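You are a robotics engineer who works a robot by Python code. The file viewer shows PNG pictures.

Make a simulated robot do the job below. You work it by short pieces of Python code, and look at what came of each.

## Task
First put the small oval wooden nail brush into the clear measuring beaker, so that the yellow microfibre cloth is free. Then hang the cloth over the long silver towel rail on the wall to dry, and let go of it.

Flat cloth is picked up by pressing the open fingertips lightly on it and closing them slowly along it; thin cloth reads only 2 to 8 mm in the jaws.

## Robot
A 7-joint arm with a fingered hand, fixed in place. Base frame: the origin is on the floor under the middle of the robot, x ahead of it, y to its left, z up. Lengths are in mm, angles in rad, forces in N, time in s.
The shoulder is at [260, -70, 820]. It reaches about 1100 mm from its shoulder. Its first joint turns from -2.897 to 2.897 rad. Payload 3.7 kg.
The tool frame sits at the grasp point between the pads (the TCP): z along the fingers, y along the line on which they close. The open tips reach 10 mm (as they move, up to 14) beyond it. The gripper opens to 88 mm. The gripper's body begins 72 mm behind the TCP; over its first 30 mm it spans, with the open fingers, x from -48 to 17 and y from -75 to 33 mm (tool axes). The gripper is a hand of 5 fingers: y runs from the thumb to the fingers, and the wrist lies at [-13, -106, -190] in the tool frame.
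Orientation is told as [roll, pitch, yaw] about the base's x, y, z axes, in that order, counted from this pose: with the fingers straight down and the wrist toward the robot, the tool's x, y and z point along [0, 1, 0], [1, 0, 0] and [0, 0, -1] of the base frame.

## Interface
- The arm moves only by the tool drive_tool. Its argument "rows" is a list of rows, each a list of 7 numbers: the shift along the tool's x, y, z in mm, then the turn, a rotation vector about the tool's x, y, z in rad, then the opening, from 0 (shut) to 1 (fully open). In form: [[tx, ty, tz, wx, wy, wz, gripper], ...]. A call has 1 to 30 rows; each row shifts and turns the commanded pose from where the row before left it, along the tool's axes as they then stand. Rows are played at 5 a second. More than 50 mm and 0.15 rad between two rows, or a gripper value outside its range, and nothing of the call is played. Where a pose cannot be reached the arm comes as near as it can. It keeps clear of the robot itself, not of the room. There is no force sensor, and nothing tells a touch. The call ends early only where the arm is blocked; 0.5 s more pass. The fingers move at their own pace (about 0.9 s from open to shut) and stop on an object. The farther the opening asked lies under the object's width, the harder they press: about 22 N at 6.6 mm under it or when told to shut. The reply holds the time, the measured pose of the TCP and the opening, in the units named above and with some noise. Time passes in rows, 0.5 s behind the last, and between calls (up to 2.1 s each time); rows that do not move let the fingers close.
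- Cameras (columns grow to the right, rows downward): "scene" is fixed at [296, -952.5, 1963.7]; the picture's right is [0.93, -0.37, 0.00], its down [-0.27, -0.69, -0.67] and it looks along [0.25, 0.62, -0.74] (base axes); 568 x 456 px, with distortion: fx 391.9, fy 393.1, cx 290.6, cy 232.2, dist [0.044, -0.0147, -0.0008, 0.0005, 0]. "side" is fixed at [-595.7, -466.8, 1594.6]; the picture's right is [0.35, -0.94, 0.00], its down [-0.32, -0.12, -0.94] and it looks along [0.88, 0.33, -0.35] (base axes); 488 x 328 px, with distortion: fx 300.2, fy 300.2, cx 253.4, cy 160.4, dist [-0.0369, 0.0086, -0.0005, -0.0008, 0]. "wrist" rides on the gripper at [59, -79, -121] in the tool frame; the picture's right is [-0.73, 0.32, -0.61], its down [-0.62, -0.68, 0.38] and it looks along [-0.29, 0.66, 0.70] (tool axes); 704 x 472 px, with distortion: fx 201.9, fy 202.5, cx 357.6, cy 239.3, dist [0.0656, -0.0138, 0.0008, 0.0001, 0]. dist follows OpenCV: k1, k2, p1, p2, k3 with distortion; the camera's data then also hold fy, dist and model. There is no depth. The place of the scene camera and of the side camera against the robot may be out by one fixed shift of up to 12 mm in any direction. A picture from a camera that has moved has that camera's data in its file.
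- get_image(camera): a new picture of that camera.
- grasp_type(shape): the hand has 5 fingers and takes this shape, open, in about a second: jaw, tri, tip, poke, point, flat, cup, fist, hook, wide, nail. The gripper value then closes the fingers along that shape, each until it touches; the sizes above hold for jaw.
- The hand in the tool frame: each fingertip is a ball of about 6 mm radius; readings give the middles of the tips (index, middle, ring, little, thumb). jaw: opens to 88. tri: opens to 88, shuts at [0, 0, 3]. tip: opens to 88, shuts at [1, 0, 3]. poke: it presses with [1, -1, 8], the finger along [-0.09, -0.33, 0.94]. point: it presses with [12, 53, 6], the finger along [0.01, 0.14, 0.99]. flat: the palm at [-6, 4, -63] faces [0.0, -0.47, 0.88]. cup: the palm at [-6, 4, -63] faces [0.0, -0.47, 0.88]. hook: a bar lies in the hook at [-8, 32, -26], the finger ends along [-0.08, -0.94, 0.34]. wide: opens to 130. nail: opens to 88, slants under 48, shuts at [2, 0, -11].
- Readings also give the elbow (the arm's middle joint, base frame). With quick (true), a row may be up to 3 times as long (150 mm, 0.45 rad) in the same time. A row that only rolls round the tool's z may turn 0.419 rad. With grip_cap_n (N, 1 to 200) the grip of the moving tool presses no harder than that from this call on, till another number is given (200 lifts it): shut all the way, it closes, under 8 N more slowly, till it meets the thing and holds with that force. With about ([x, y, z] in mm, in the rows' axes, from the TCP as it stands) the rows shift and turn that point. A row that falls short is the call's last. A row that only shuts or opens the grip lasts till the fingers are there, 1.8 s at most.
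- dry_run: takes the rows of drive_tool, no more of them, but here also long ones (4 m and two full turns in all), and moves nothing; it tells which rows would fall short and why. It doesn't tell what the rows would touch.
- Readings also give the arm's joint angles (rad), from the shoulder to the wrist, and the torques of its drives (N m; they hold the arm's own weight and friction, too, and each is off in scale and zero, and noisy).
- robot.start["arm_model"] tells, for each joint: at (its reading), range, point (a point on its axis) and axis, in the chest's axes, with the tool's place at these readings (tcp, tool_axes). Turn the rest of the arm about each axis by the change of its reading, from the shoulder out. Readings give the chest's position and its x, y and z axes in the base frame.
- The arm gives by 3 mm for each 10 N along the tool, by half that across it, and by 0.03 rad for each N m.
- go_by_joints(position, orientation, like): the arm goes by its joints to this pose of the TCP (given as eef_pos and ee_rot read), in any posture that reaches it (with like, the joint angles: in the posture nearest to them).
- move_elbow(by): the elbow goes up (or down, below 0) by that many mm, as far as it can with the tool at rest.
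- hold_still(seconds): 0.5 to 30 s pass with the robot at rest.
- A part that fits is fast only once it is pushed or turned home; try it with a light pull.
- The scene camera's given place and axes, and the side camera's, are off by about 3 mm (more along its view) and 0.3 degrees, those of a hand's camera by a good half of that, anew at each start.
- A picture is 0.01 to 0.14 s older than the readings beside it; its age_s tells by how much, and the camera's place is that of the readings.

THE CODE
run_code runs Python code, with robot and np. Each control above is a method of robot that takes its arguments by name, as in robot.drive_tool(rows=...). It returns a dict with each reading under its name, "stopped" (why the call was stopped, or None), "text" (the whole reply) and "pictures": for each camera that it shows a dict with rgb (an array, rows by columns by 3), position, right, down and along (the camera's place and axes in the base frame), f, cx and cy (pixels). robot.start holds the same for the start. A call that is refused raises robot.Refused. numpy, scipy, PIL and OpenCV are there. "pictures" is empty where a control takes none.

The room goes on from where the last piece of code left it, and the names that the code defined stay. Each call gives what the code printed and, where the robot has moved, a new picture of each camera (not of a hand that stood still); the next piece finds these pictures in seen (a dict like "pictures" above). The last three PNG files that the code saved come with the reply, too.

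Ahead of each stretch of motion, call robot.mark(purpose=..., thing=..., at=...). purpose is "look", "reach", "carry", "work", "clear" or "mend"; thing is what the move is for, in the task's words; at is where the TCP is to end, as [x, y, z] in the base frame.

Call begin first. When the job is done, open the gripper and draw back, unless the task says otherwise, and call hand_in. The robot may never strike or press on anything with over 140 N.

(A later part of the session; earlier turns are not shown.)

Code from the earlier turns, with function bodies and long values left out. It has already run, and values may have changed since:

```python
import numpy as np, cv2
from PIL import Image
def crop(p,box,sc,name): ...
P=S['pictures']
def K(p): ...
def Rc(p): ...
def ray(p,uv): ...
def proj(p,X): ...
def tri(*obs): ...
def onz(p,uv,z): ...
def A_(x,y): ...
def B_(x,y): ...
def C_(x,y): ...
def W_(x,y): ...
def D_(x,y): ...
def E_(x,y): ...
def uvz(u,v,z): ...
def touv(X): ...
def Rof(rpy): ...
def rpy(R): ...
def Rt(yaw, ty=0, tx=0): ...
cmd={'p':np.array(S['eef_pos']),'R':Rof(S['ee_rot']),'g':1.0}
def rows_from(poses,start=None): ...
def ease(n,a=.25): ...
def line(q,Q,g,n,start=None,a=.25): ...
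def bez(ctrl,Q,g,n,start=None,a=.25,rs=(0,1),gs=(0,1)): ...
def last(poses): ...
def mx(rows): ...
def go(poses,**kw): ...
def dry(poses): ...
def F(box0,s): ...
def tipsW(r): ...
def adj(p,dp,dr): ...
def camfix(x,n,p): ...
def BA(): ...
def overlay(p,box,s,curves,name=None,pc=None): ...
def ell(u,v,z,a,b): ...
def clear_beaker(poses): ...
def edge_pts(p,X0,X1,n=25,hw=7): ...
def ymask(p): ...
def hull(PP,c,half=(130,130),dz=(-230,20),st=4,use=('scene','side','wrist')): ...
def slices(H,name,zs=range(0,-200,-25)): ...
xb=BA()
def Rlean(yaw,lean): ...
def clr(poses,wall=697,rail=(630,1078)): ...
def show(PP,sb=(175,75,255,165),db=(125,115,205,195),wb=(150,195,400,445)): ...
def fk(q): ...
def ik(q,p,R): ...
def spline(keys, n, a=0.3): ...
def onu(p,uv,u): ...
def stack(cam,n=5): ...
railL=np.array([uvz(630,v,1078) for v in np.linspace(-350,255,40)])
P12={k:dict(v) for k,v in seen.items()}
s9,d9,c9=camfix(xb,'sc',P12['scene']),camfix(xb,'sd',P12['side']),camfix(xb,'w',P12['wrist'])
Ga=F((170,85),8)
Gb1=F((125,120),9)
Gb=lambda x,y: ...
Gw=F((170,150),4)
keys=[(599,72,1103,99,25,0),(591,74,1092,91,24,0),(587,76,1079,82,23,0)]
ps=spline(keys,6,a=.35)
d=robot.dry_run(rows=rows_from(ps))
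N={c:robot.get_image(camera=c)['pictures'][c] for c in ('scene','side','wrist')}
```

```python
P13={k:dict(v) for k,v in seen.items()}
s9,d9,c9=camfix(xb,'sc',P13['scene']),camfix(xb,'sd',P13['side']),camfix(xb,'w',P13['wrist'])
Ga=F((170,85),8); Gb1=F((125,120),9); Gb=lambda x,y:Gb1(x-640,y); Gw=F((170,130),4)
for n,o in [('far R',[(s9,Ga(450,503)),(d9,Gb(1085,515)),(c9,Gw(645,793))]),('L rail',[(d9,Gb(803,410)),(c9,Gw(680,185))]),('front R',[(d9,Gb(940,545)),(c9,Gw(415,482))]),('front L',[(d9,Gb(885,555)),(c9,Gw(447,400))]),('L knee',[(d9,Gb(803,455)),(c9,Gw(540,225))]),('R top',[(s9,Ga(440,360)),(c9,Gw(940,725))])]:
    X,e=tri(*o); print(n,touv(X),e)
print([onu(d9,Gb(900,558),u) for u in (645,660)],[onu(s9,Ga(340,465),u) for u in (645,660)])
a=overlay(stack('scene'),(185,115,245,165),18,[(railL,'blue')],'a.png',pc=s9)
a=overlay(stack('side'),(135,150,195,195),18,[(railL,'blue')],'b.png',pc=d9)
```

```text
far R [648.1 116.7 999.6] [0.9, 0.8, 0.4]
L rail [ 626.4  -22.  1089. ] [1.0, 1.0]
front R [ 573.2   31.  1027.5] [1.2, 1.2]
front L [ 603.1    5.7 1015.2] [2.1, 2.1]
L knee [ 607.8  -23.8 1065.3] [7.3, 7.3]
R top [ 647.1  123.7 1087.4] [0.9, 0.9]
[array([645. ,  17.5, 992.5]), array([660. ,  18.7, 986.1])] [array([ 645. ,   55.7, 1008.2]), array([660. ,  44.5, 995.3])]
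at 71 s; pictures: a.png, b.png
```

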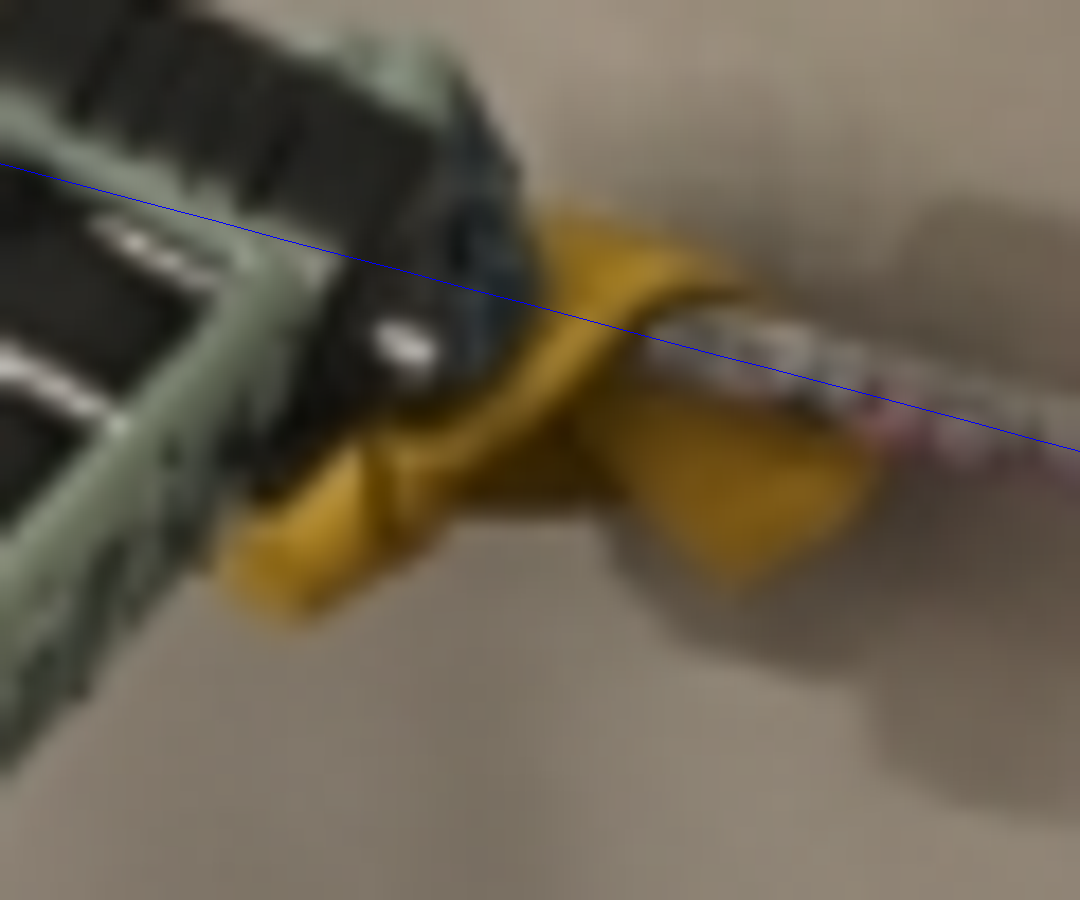

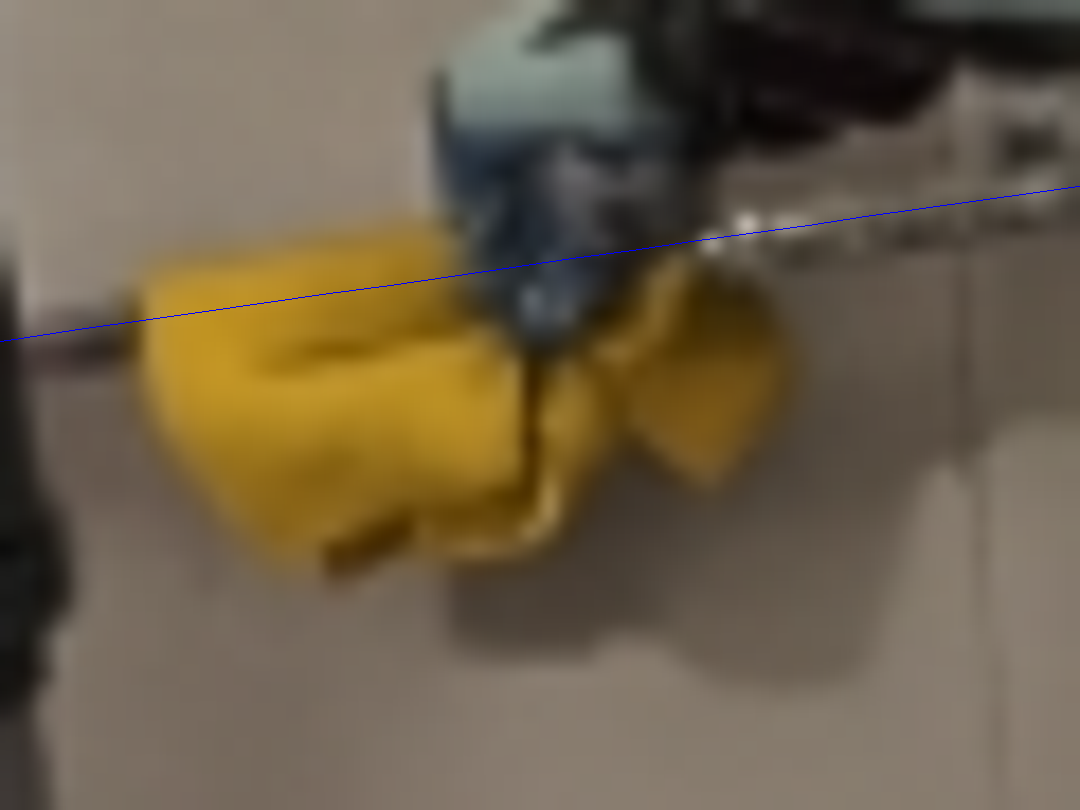

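```python
p0,Rr=cmd['p'].copy(),cmd['R'].copy()
ps=[(p0-Rr[:,1]*g*30,Rr,g) for g in (.08,.17,.28,.4,.5)]
ps+=[ps[-1]]
robot.mark(purpose="clear",thing="yellow microfibre cloth",at=list(map(float,uvz(480,110,1190).round())))
r=go(ps); print([touv(t) for t in tipsW(r)])
N={c:robot.get_image(camera=c)['pictures'][c] for c in ('scene','side','wrist')}
show(N,sb=(170,85,250,175),db=(125,120,205,200),wb=(170,130,470,430))
```

```text
rows (6, np.float64(3.6), np.float64(0.0))
clock: 72.3
eef_pos: [466.7, 346.4, 1074.9]
ee_rot: [-0.254, -0.317, 1.478]
width: 42.5
shape: jaw
fingertips: [[6.4, 28.3, 4.1], [-9.7, 27.8, 3.9], [-23.6, 28.2, 0.0], [-35.4, 30.1, -11.2], [0.3, -28.9, 1.8]]
joint angles: [-1.045, -0.321, -0.007, 2.129, 0.447, 0.386, -0.819]
joint torques: [0.54, -3.16, 0.02, -9.58, 0.19, -0.41, 0.06]
elbow: [207.2, -162.6, 1273.4]
joints allow a turn about the tool's z of: [1.222, -2.618]
chest position: [259.4, -0.5, 819.3]
chest axes: [[1.0, 0.0, -0.0007], [0.0, 1.0, 0.0002], [0.0007, -0.0002, 1.0]]
uvz [ 574.9   85.1 1074.9] err [-0.7 -0.8  0.6] rot err [-0.001 -0.002 -0.006]
[array([ 593.7,   62.8, 1078.4]), array([ 602.2,   75.9, 1082.3]), array([ 608.7,   86.7, 1089.3]), array([ 612.3,   94.9, 1103. ]), array([ 554.4,  102.4, 1064.2])]
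at 73 s; pictures: scene, wrist, side, a.png, b.png
```

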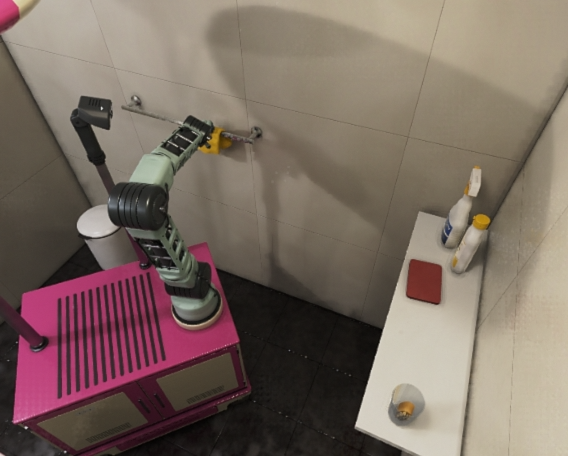

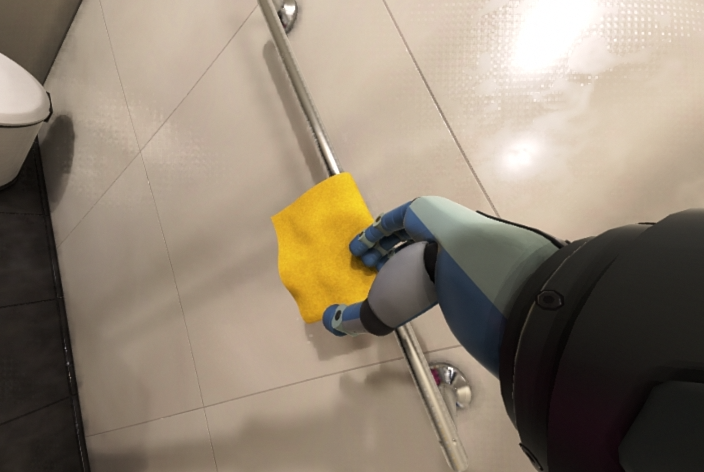

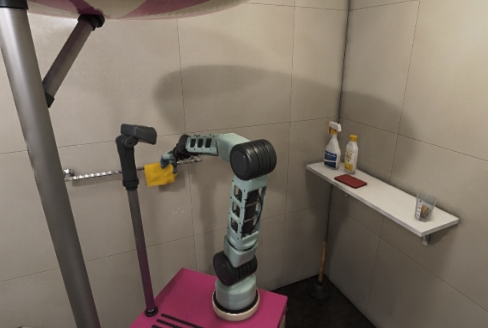

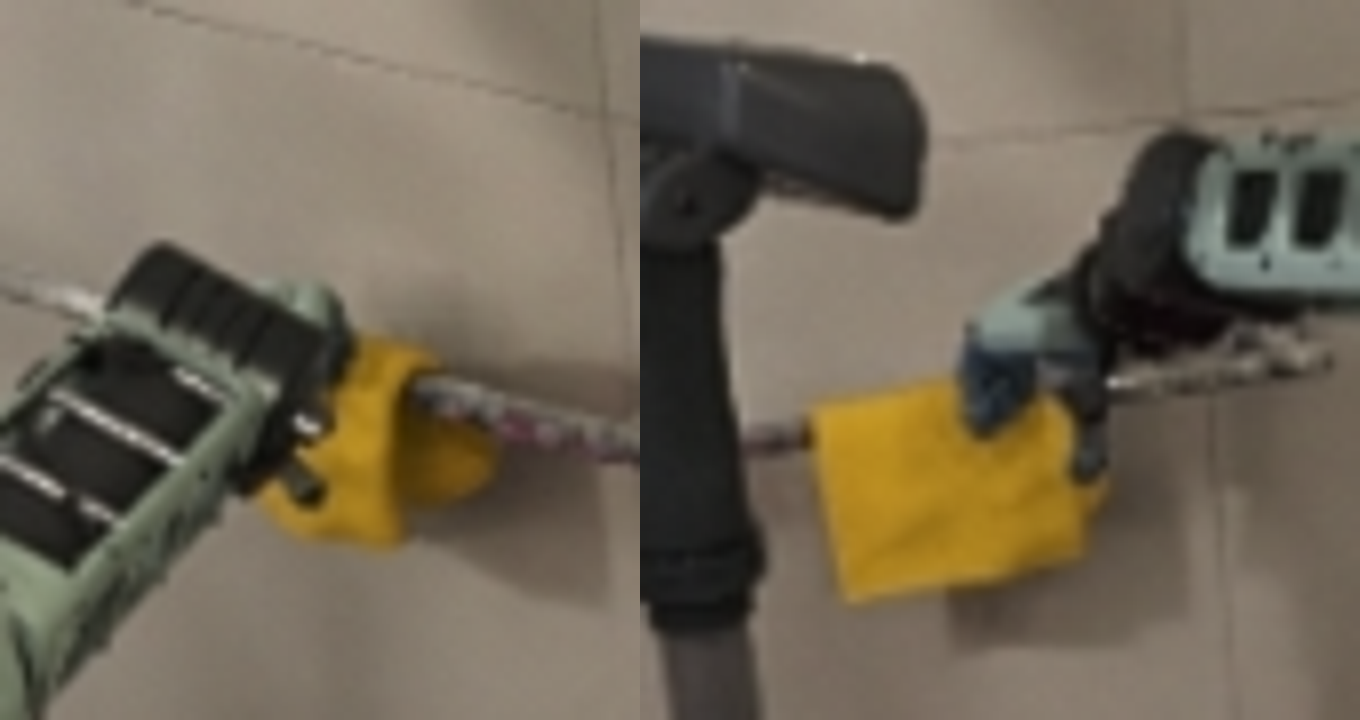

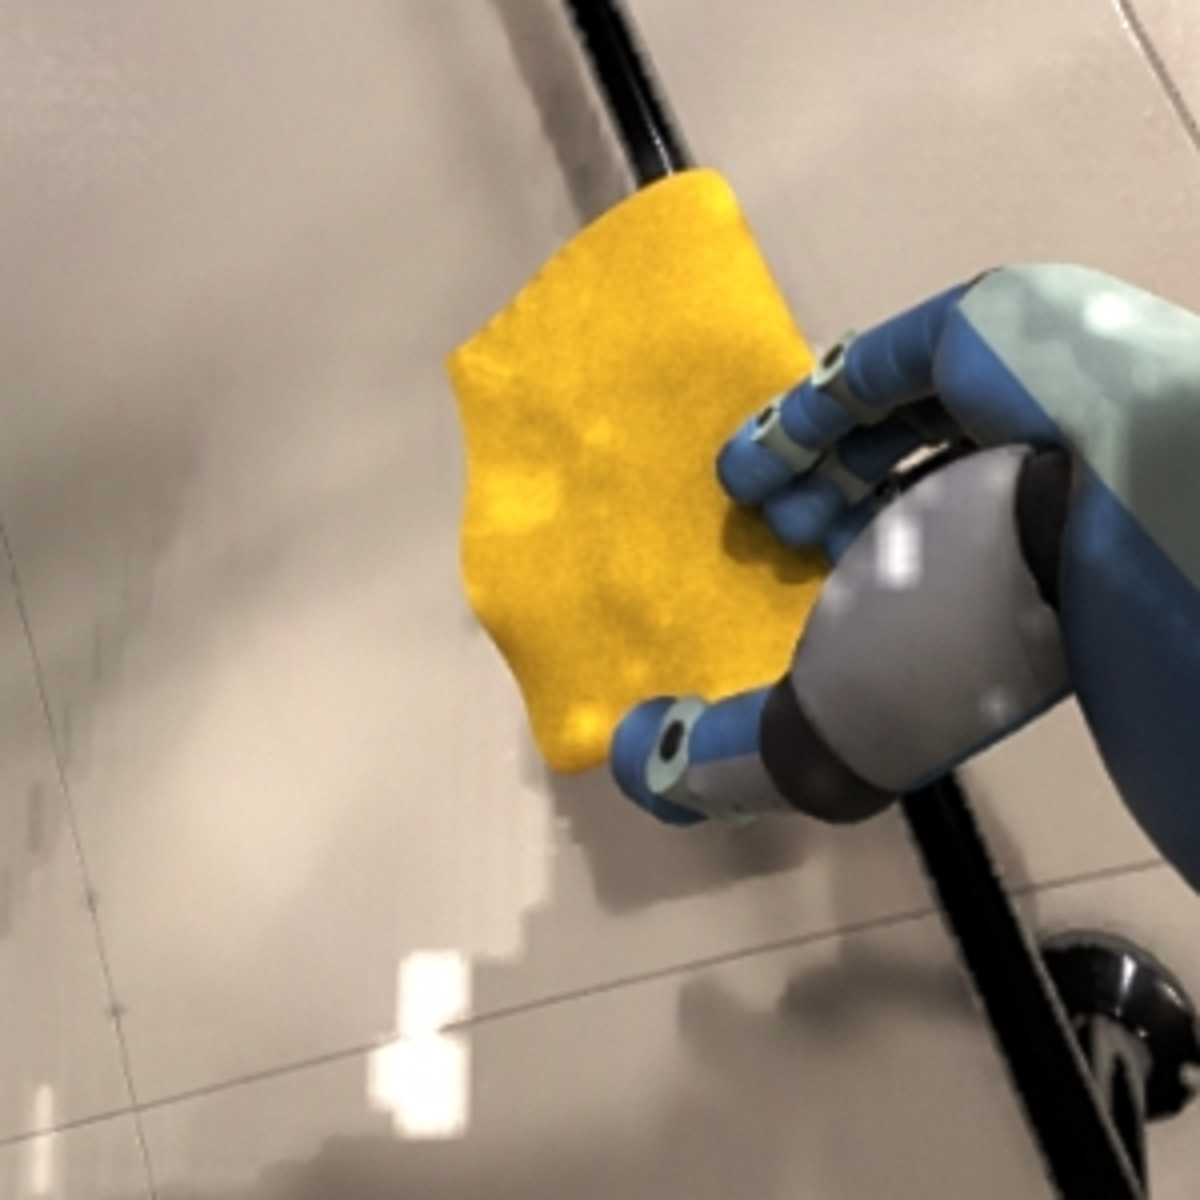

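```python
pe=uvz(490,230,1200)
ps=bez([cmd['p']+uvz(-50,10,35),pe],Rlean(65,12),1.0,11,a=.35,gs=(.25,.9),rs=(.15,1))
print(clr(ps))
d=robot.dry_run(rows=rows_from(ps)); print(d['text'])
robot.mark(purpose="clear",thing="yellow microfibre cloth",at=list(map(float,pe.round())))
if 'every row is in reach' in d['text']: r=go(ps)
N={c:robot.get_image(camera=c)['pictures'][c] for c in ('scene','side','wrist')}
show(N,sb=(170,85,250,175),db=(125,120,205,200),wb=(50,100,400,400))
```

```text
('wall', np.float64(91.9), 'rail', np.float64(31.3))
every row is in reach
fingertips at the last pose, as now bent (base frame): [[515.0, 212.0, 1201.0], [528.0, 206.0, 1202.0], [540.0, 199.0, 1207.0], [550.0, 194.0, 1219.0], [497.0, 158.0, 1192.0]]
rows (11, np.float64(26.2), np.float64(0.05))
clock: 76.5
eef_pos: [506.2, 184.4, 1199.1]
ee_rot: [-0.074, -0.2, 1.142]
width: 87.1
shape: jaw
fingertips: [[4.7, 48.1, 3.3], [-10.2, 48.7, 4.0], [-24.3, 51.7, 0.4], [-36.2, 47.6, -15.7], [0.2, -49.4, 0.9]]
joint angles: [-0.771, -0.478, -0.087, 1.873, 0.302, 0.962, -0.553]
joint torques: [0.56, 2.54, 0.37, -8.73, 0.25, -0.5, 0.07]
elbow: [137.3, -195.4, 1254.4]
joints allow a turn about the tool's z of: [1.571, -1.92]
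chest position: [259.3, -0.7, 819.3]
chest axes: [[1.0, 0.0, -0.0007], [0.0, 1.0, 0.0004], [0.0007, -0.0004, 1.0]]
uvz [ 488.3  227.5 1199.1] err [-2.9  0.6 -0.9] rot err [-0.003 -0.001 -0.   ]
at 77 s; pictures: scene, wrist, side, a.png, b.png
```

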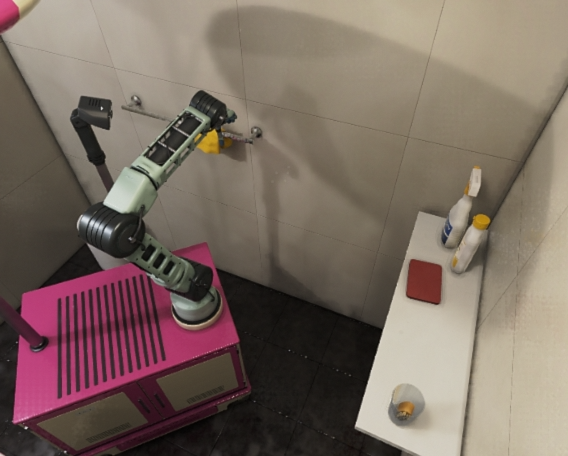

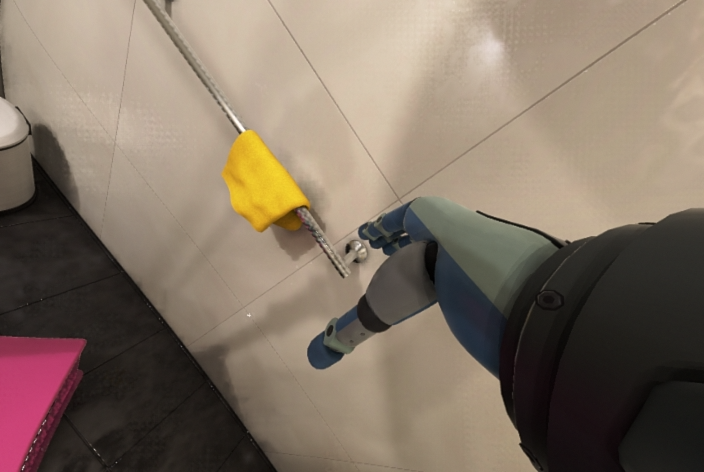

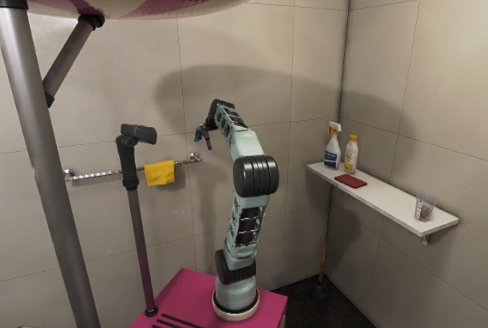

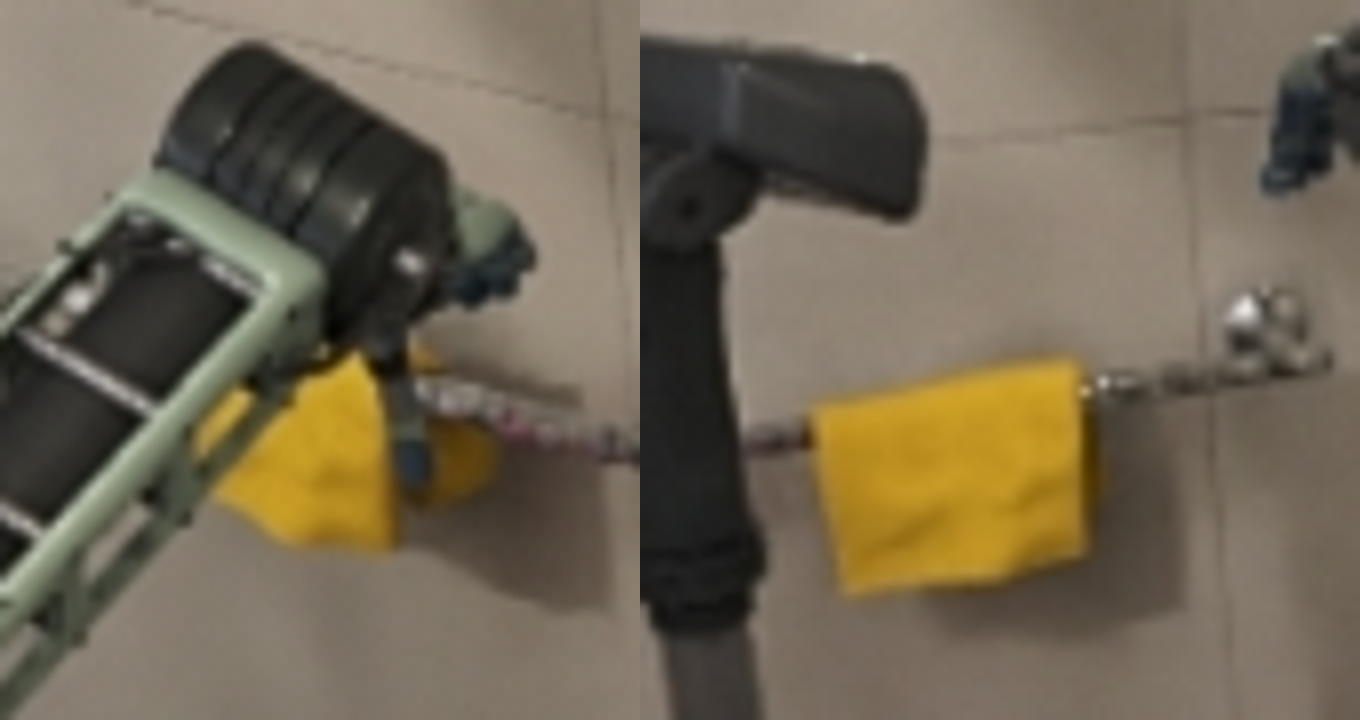

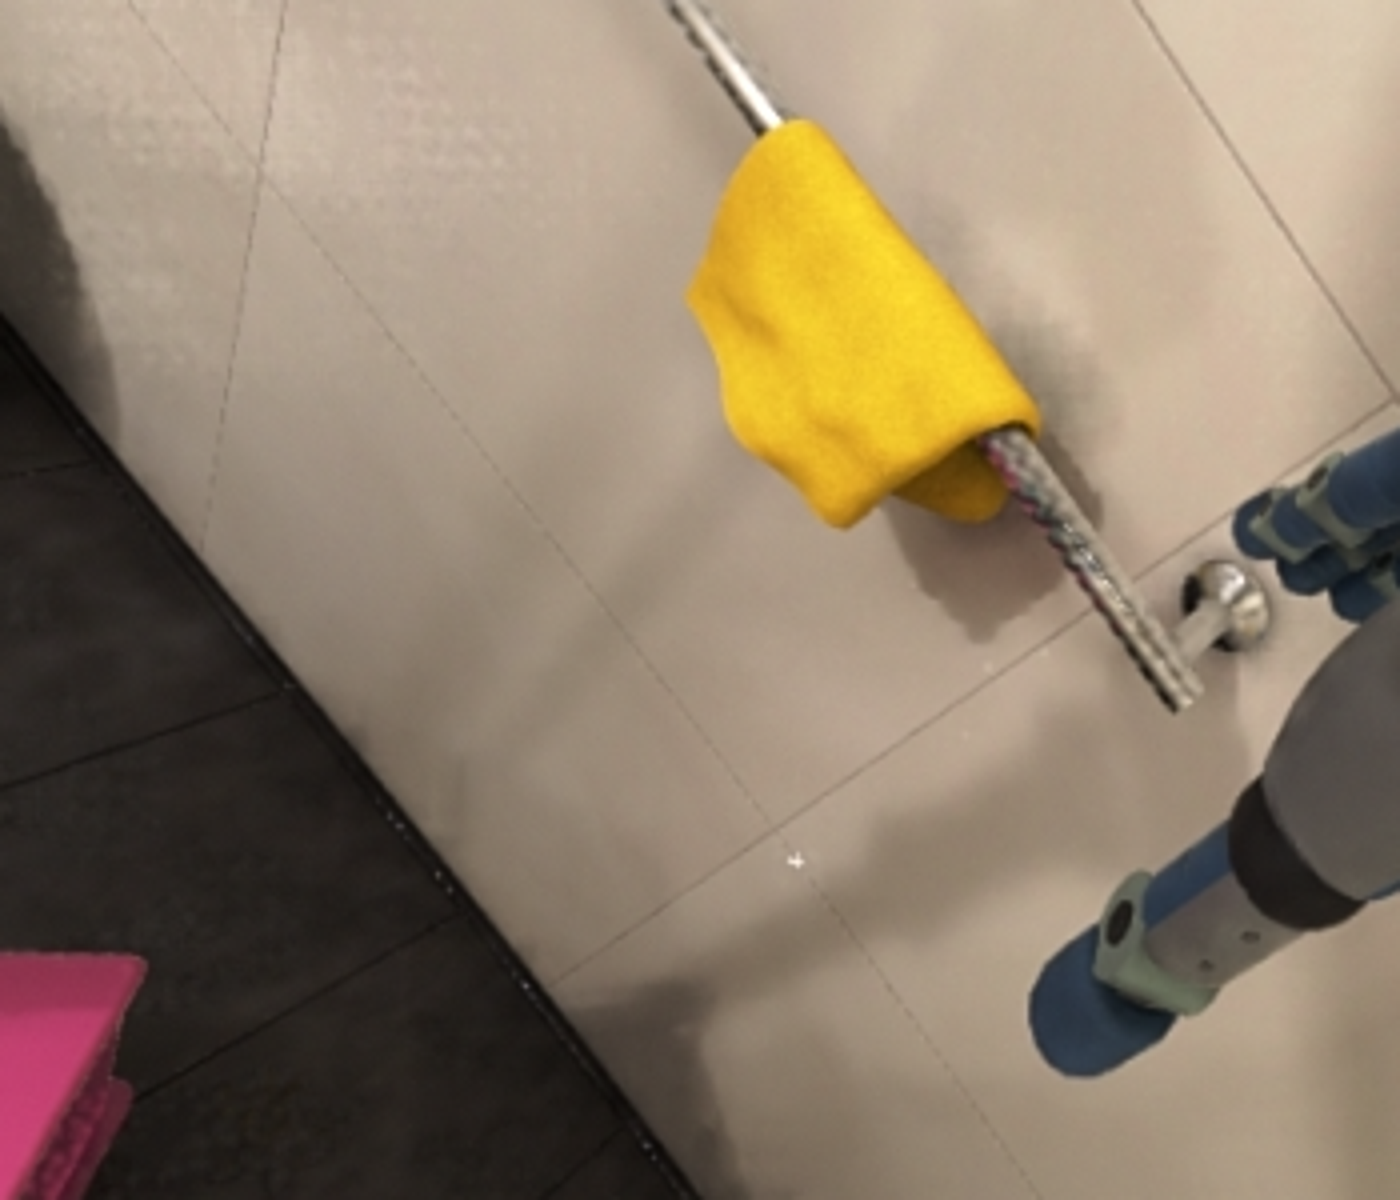

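```python
def cm(p):
    m=ymask(p); m[:, 330:]=False; m[:110]=False; m[260:]=False; y,x=np.nonzero(m); return len(x),x.mean().round(2),y.mean().round(2)
a=robot.get_image(camera='wrist')['pictures']['wrist']
robot.hold_still(seconds=4)
N={c:robot.get_image(camera=c)['pictures'][c] for c in ('scene','side','wrist')}
print(cm(a),cm(N['wrist']))
A=overlay(P['scene'],(345,155,505,456),3,[]);B=overlay(N['scene'],(345,155,505,456),3,[])
im=Image.new('RGB',(A.width*2,A.height)); im.paste(A,(0,0)); im.paste(B,(A.width,0)); im.save('a.png')
overlay(N['side'],(405,185,448,228),14,[],'b.png')
overlay(N['wrist'],(205,115,335,245),7,[],'c.png')
```

```text
(5233, np.float64(261.65), np.float64(185.32)) (5234, np.float64(261.61), np.float64(185.27))
at 81 s; pictures: scene, wrist, side, a.png, b.png, c.png
```

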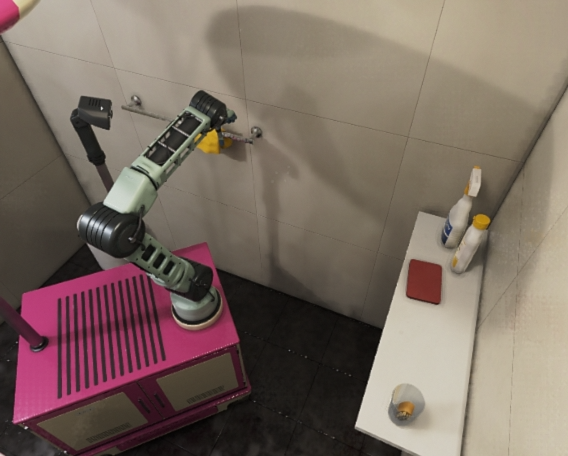

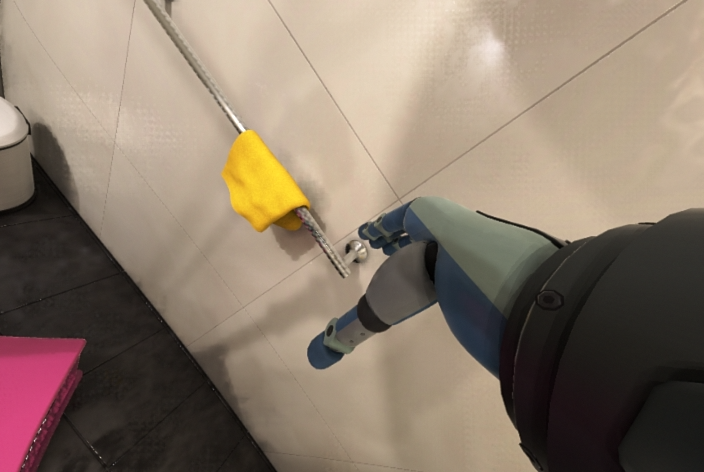

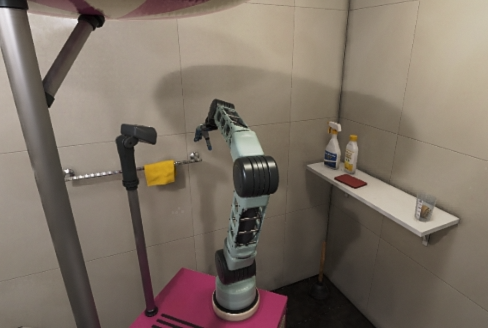

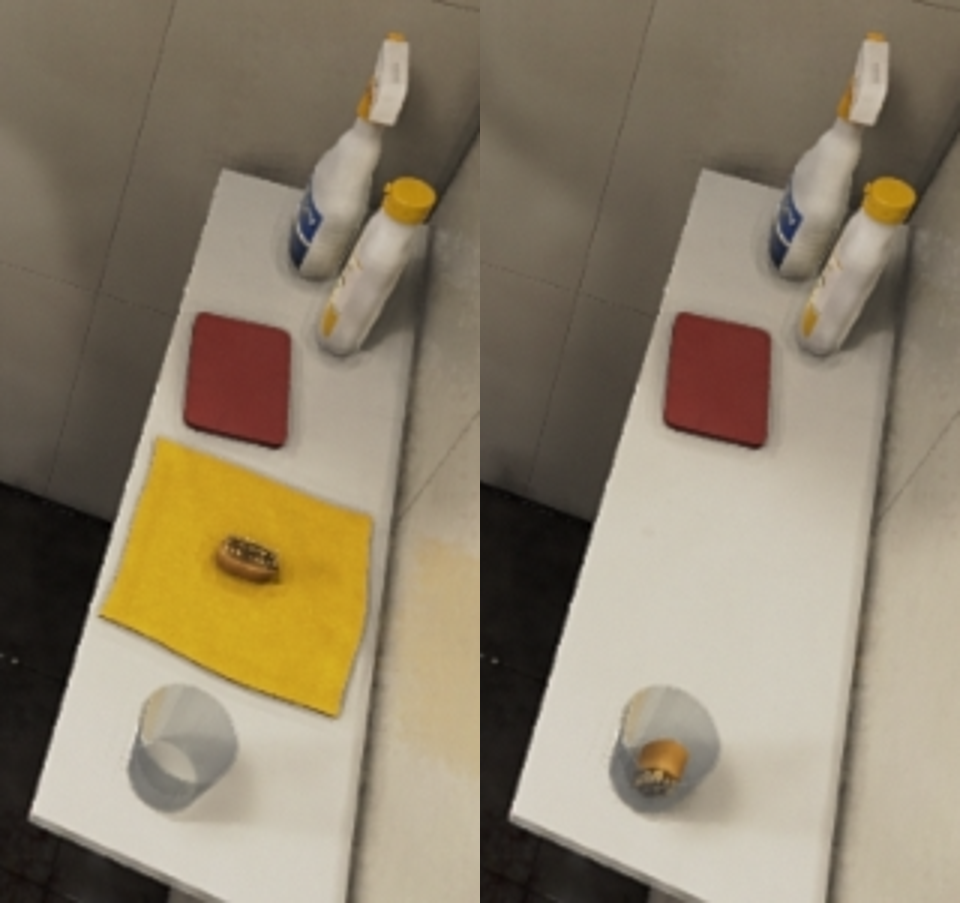

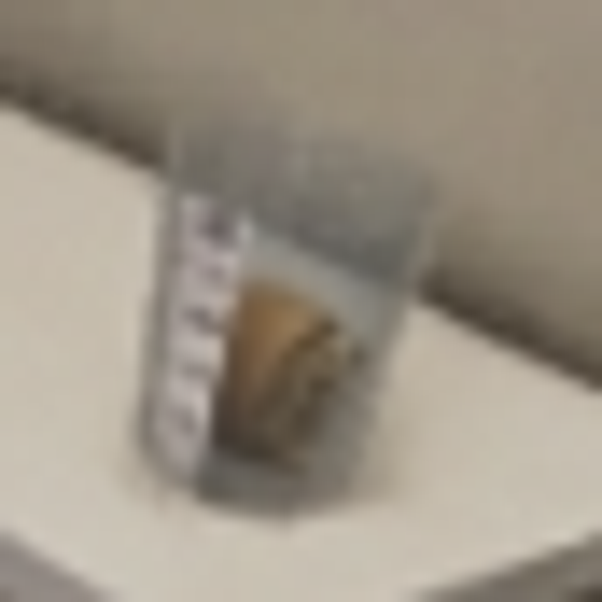

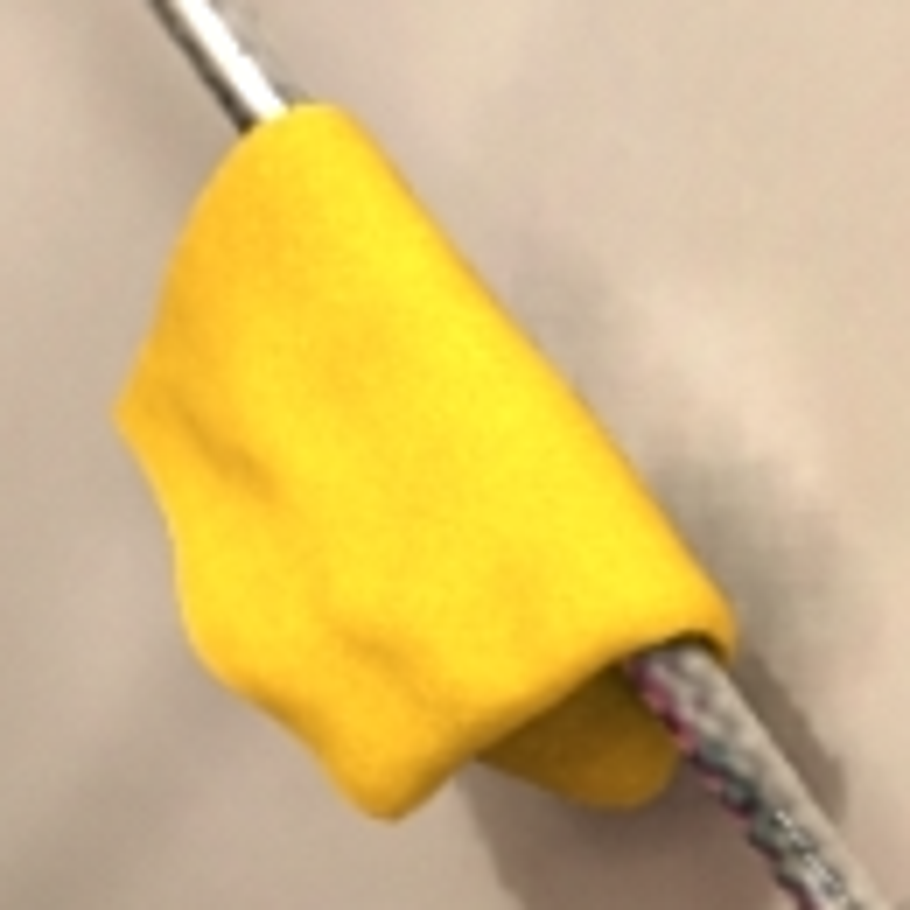

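Request:
hand_in()

```text
Handed in.
```

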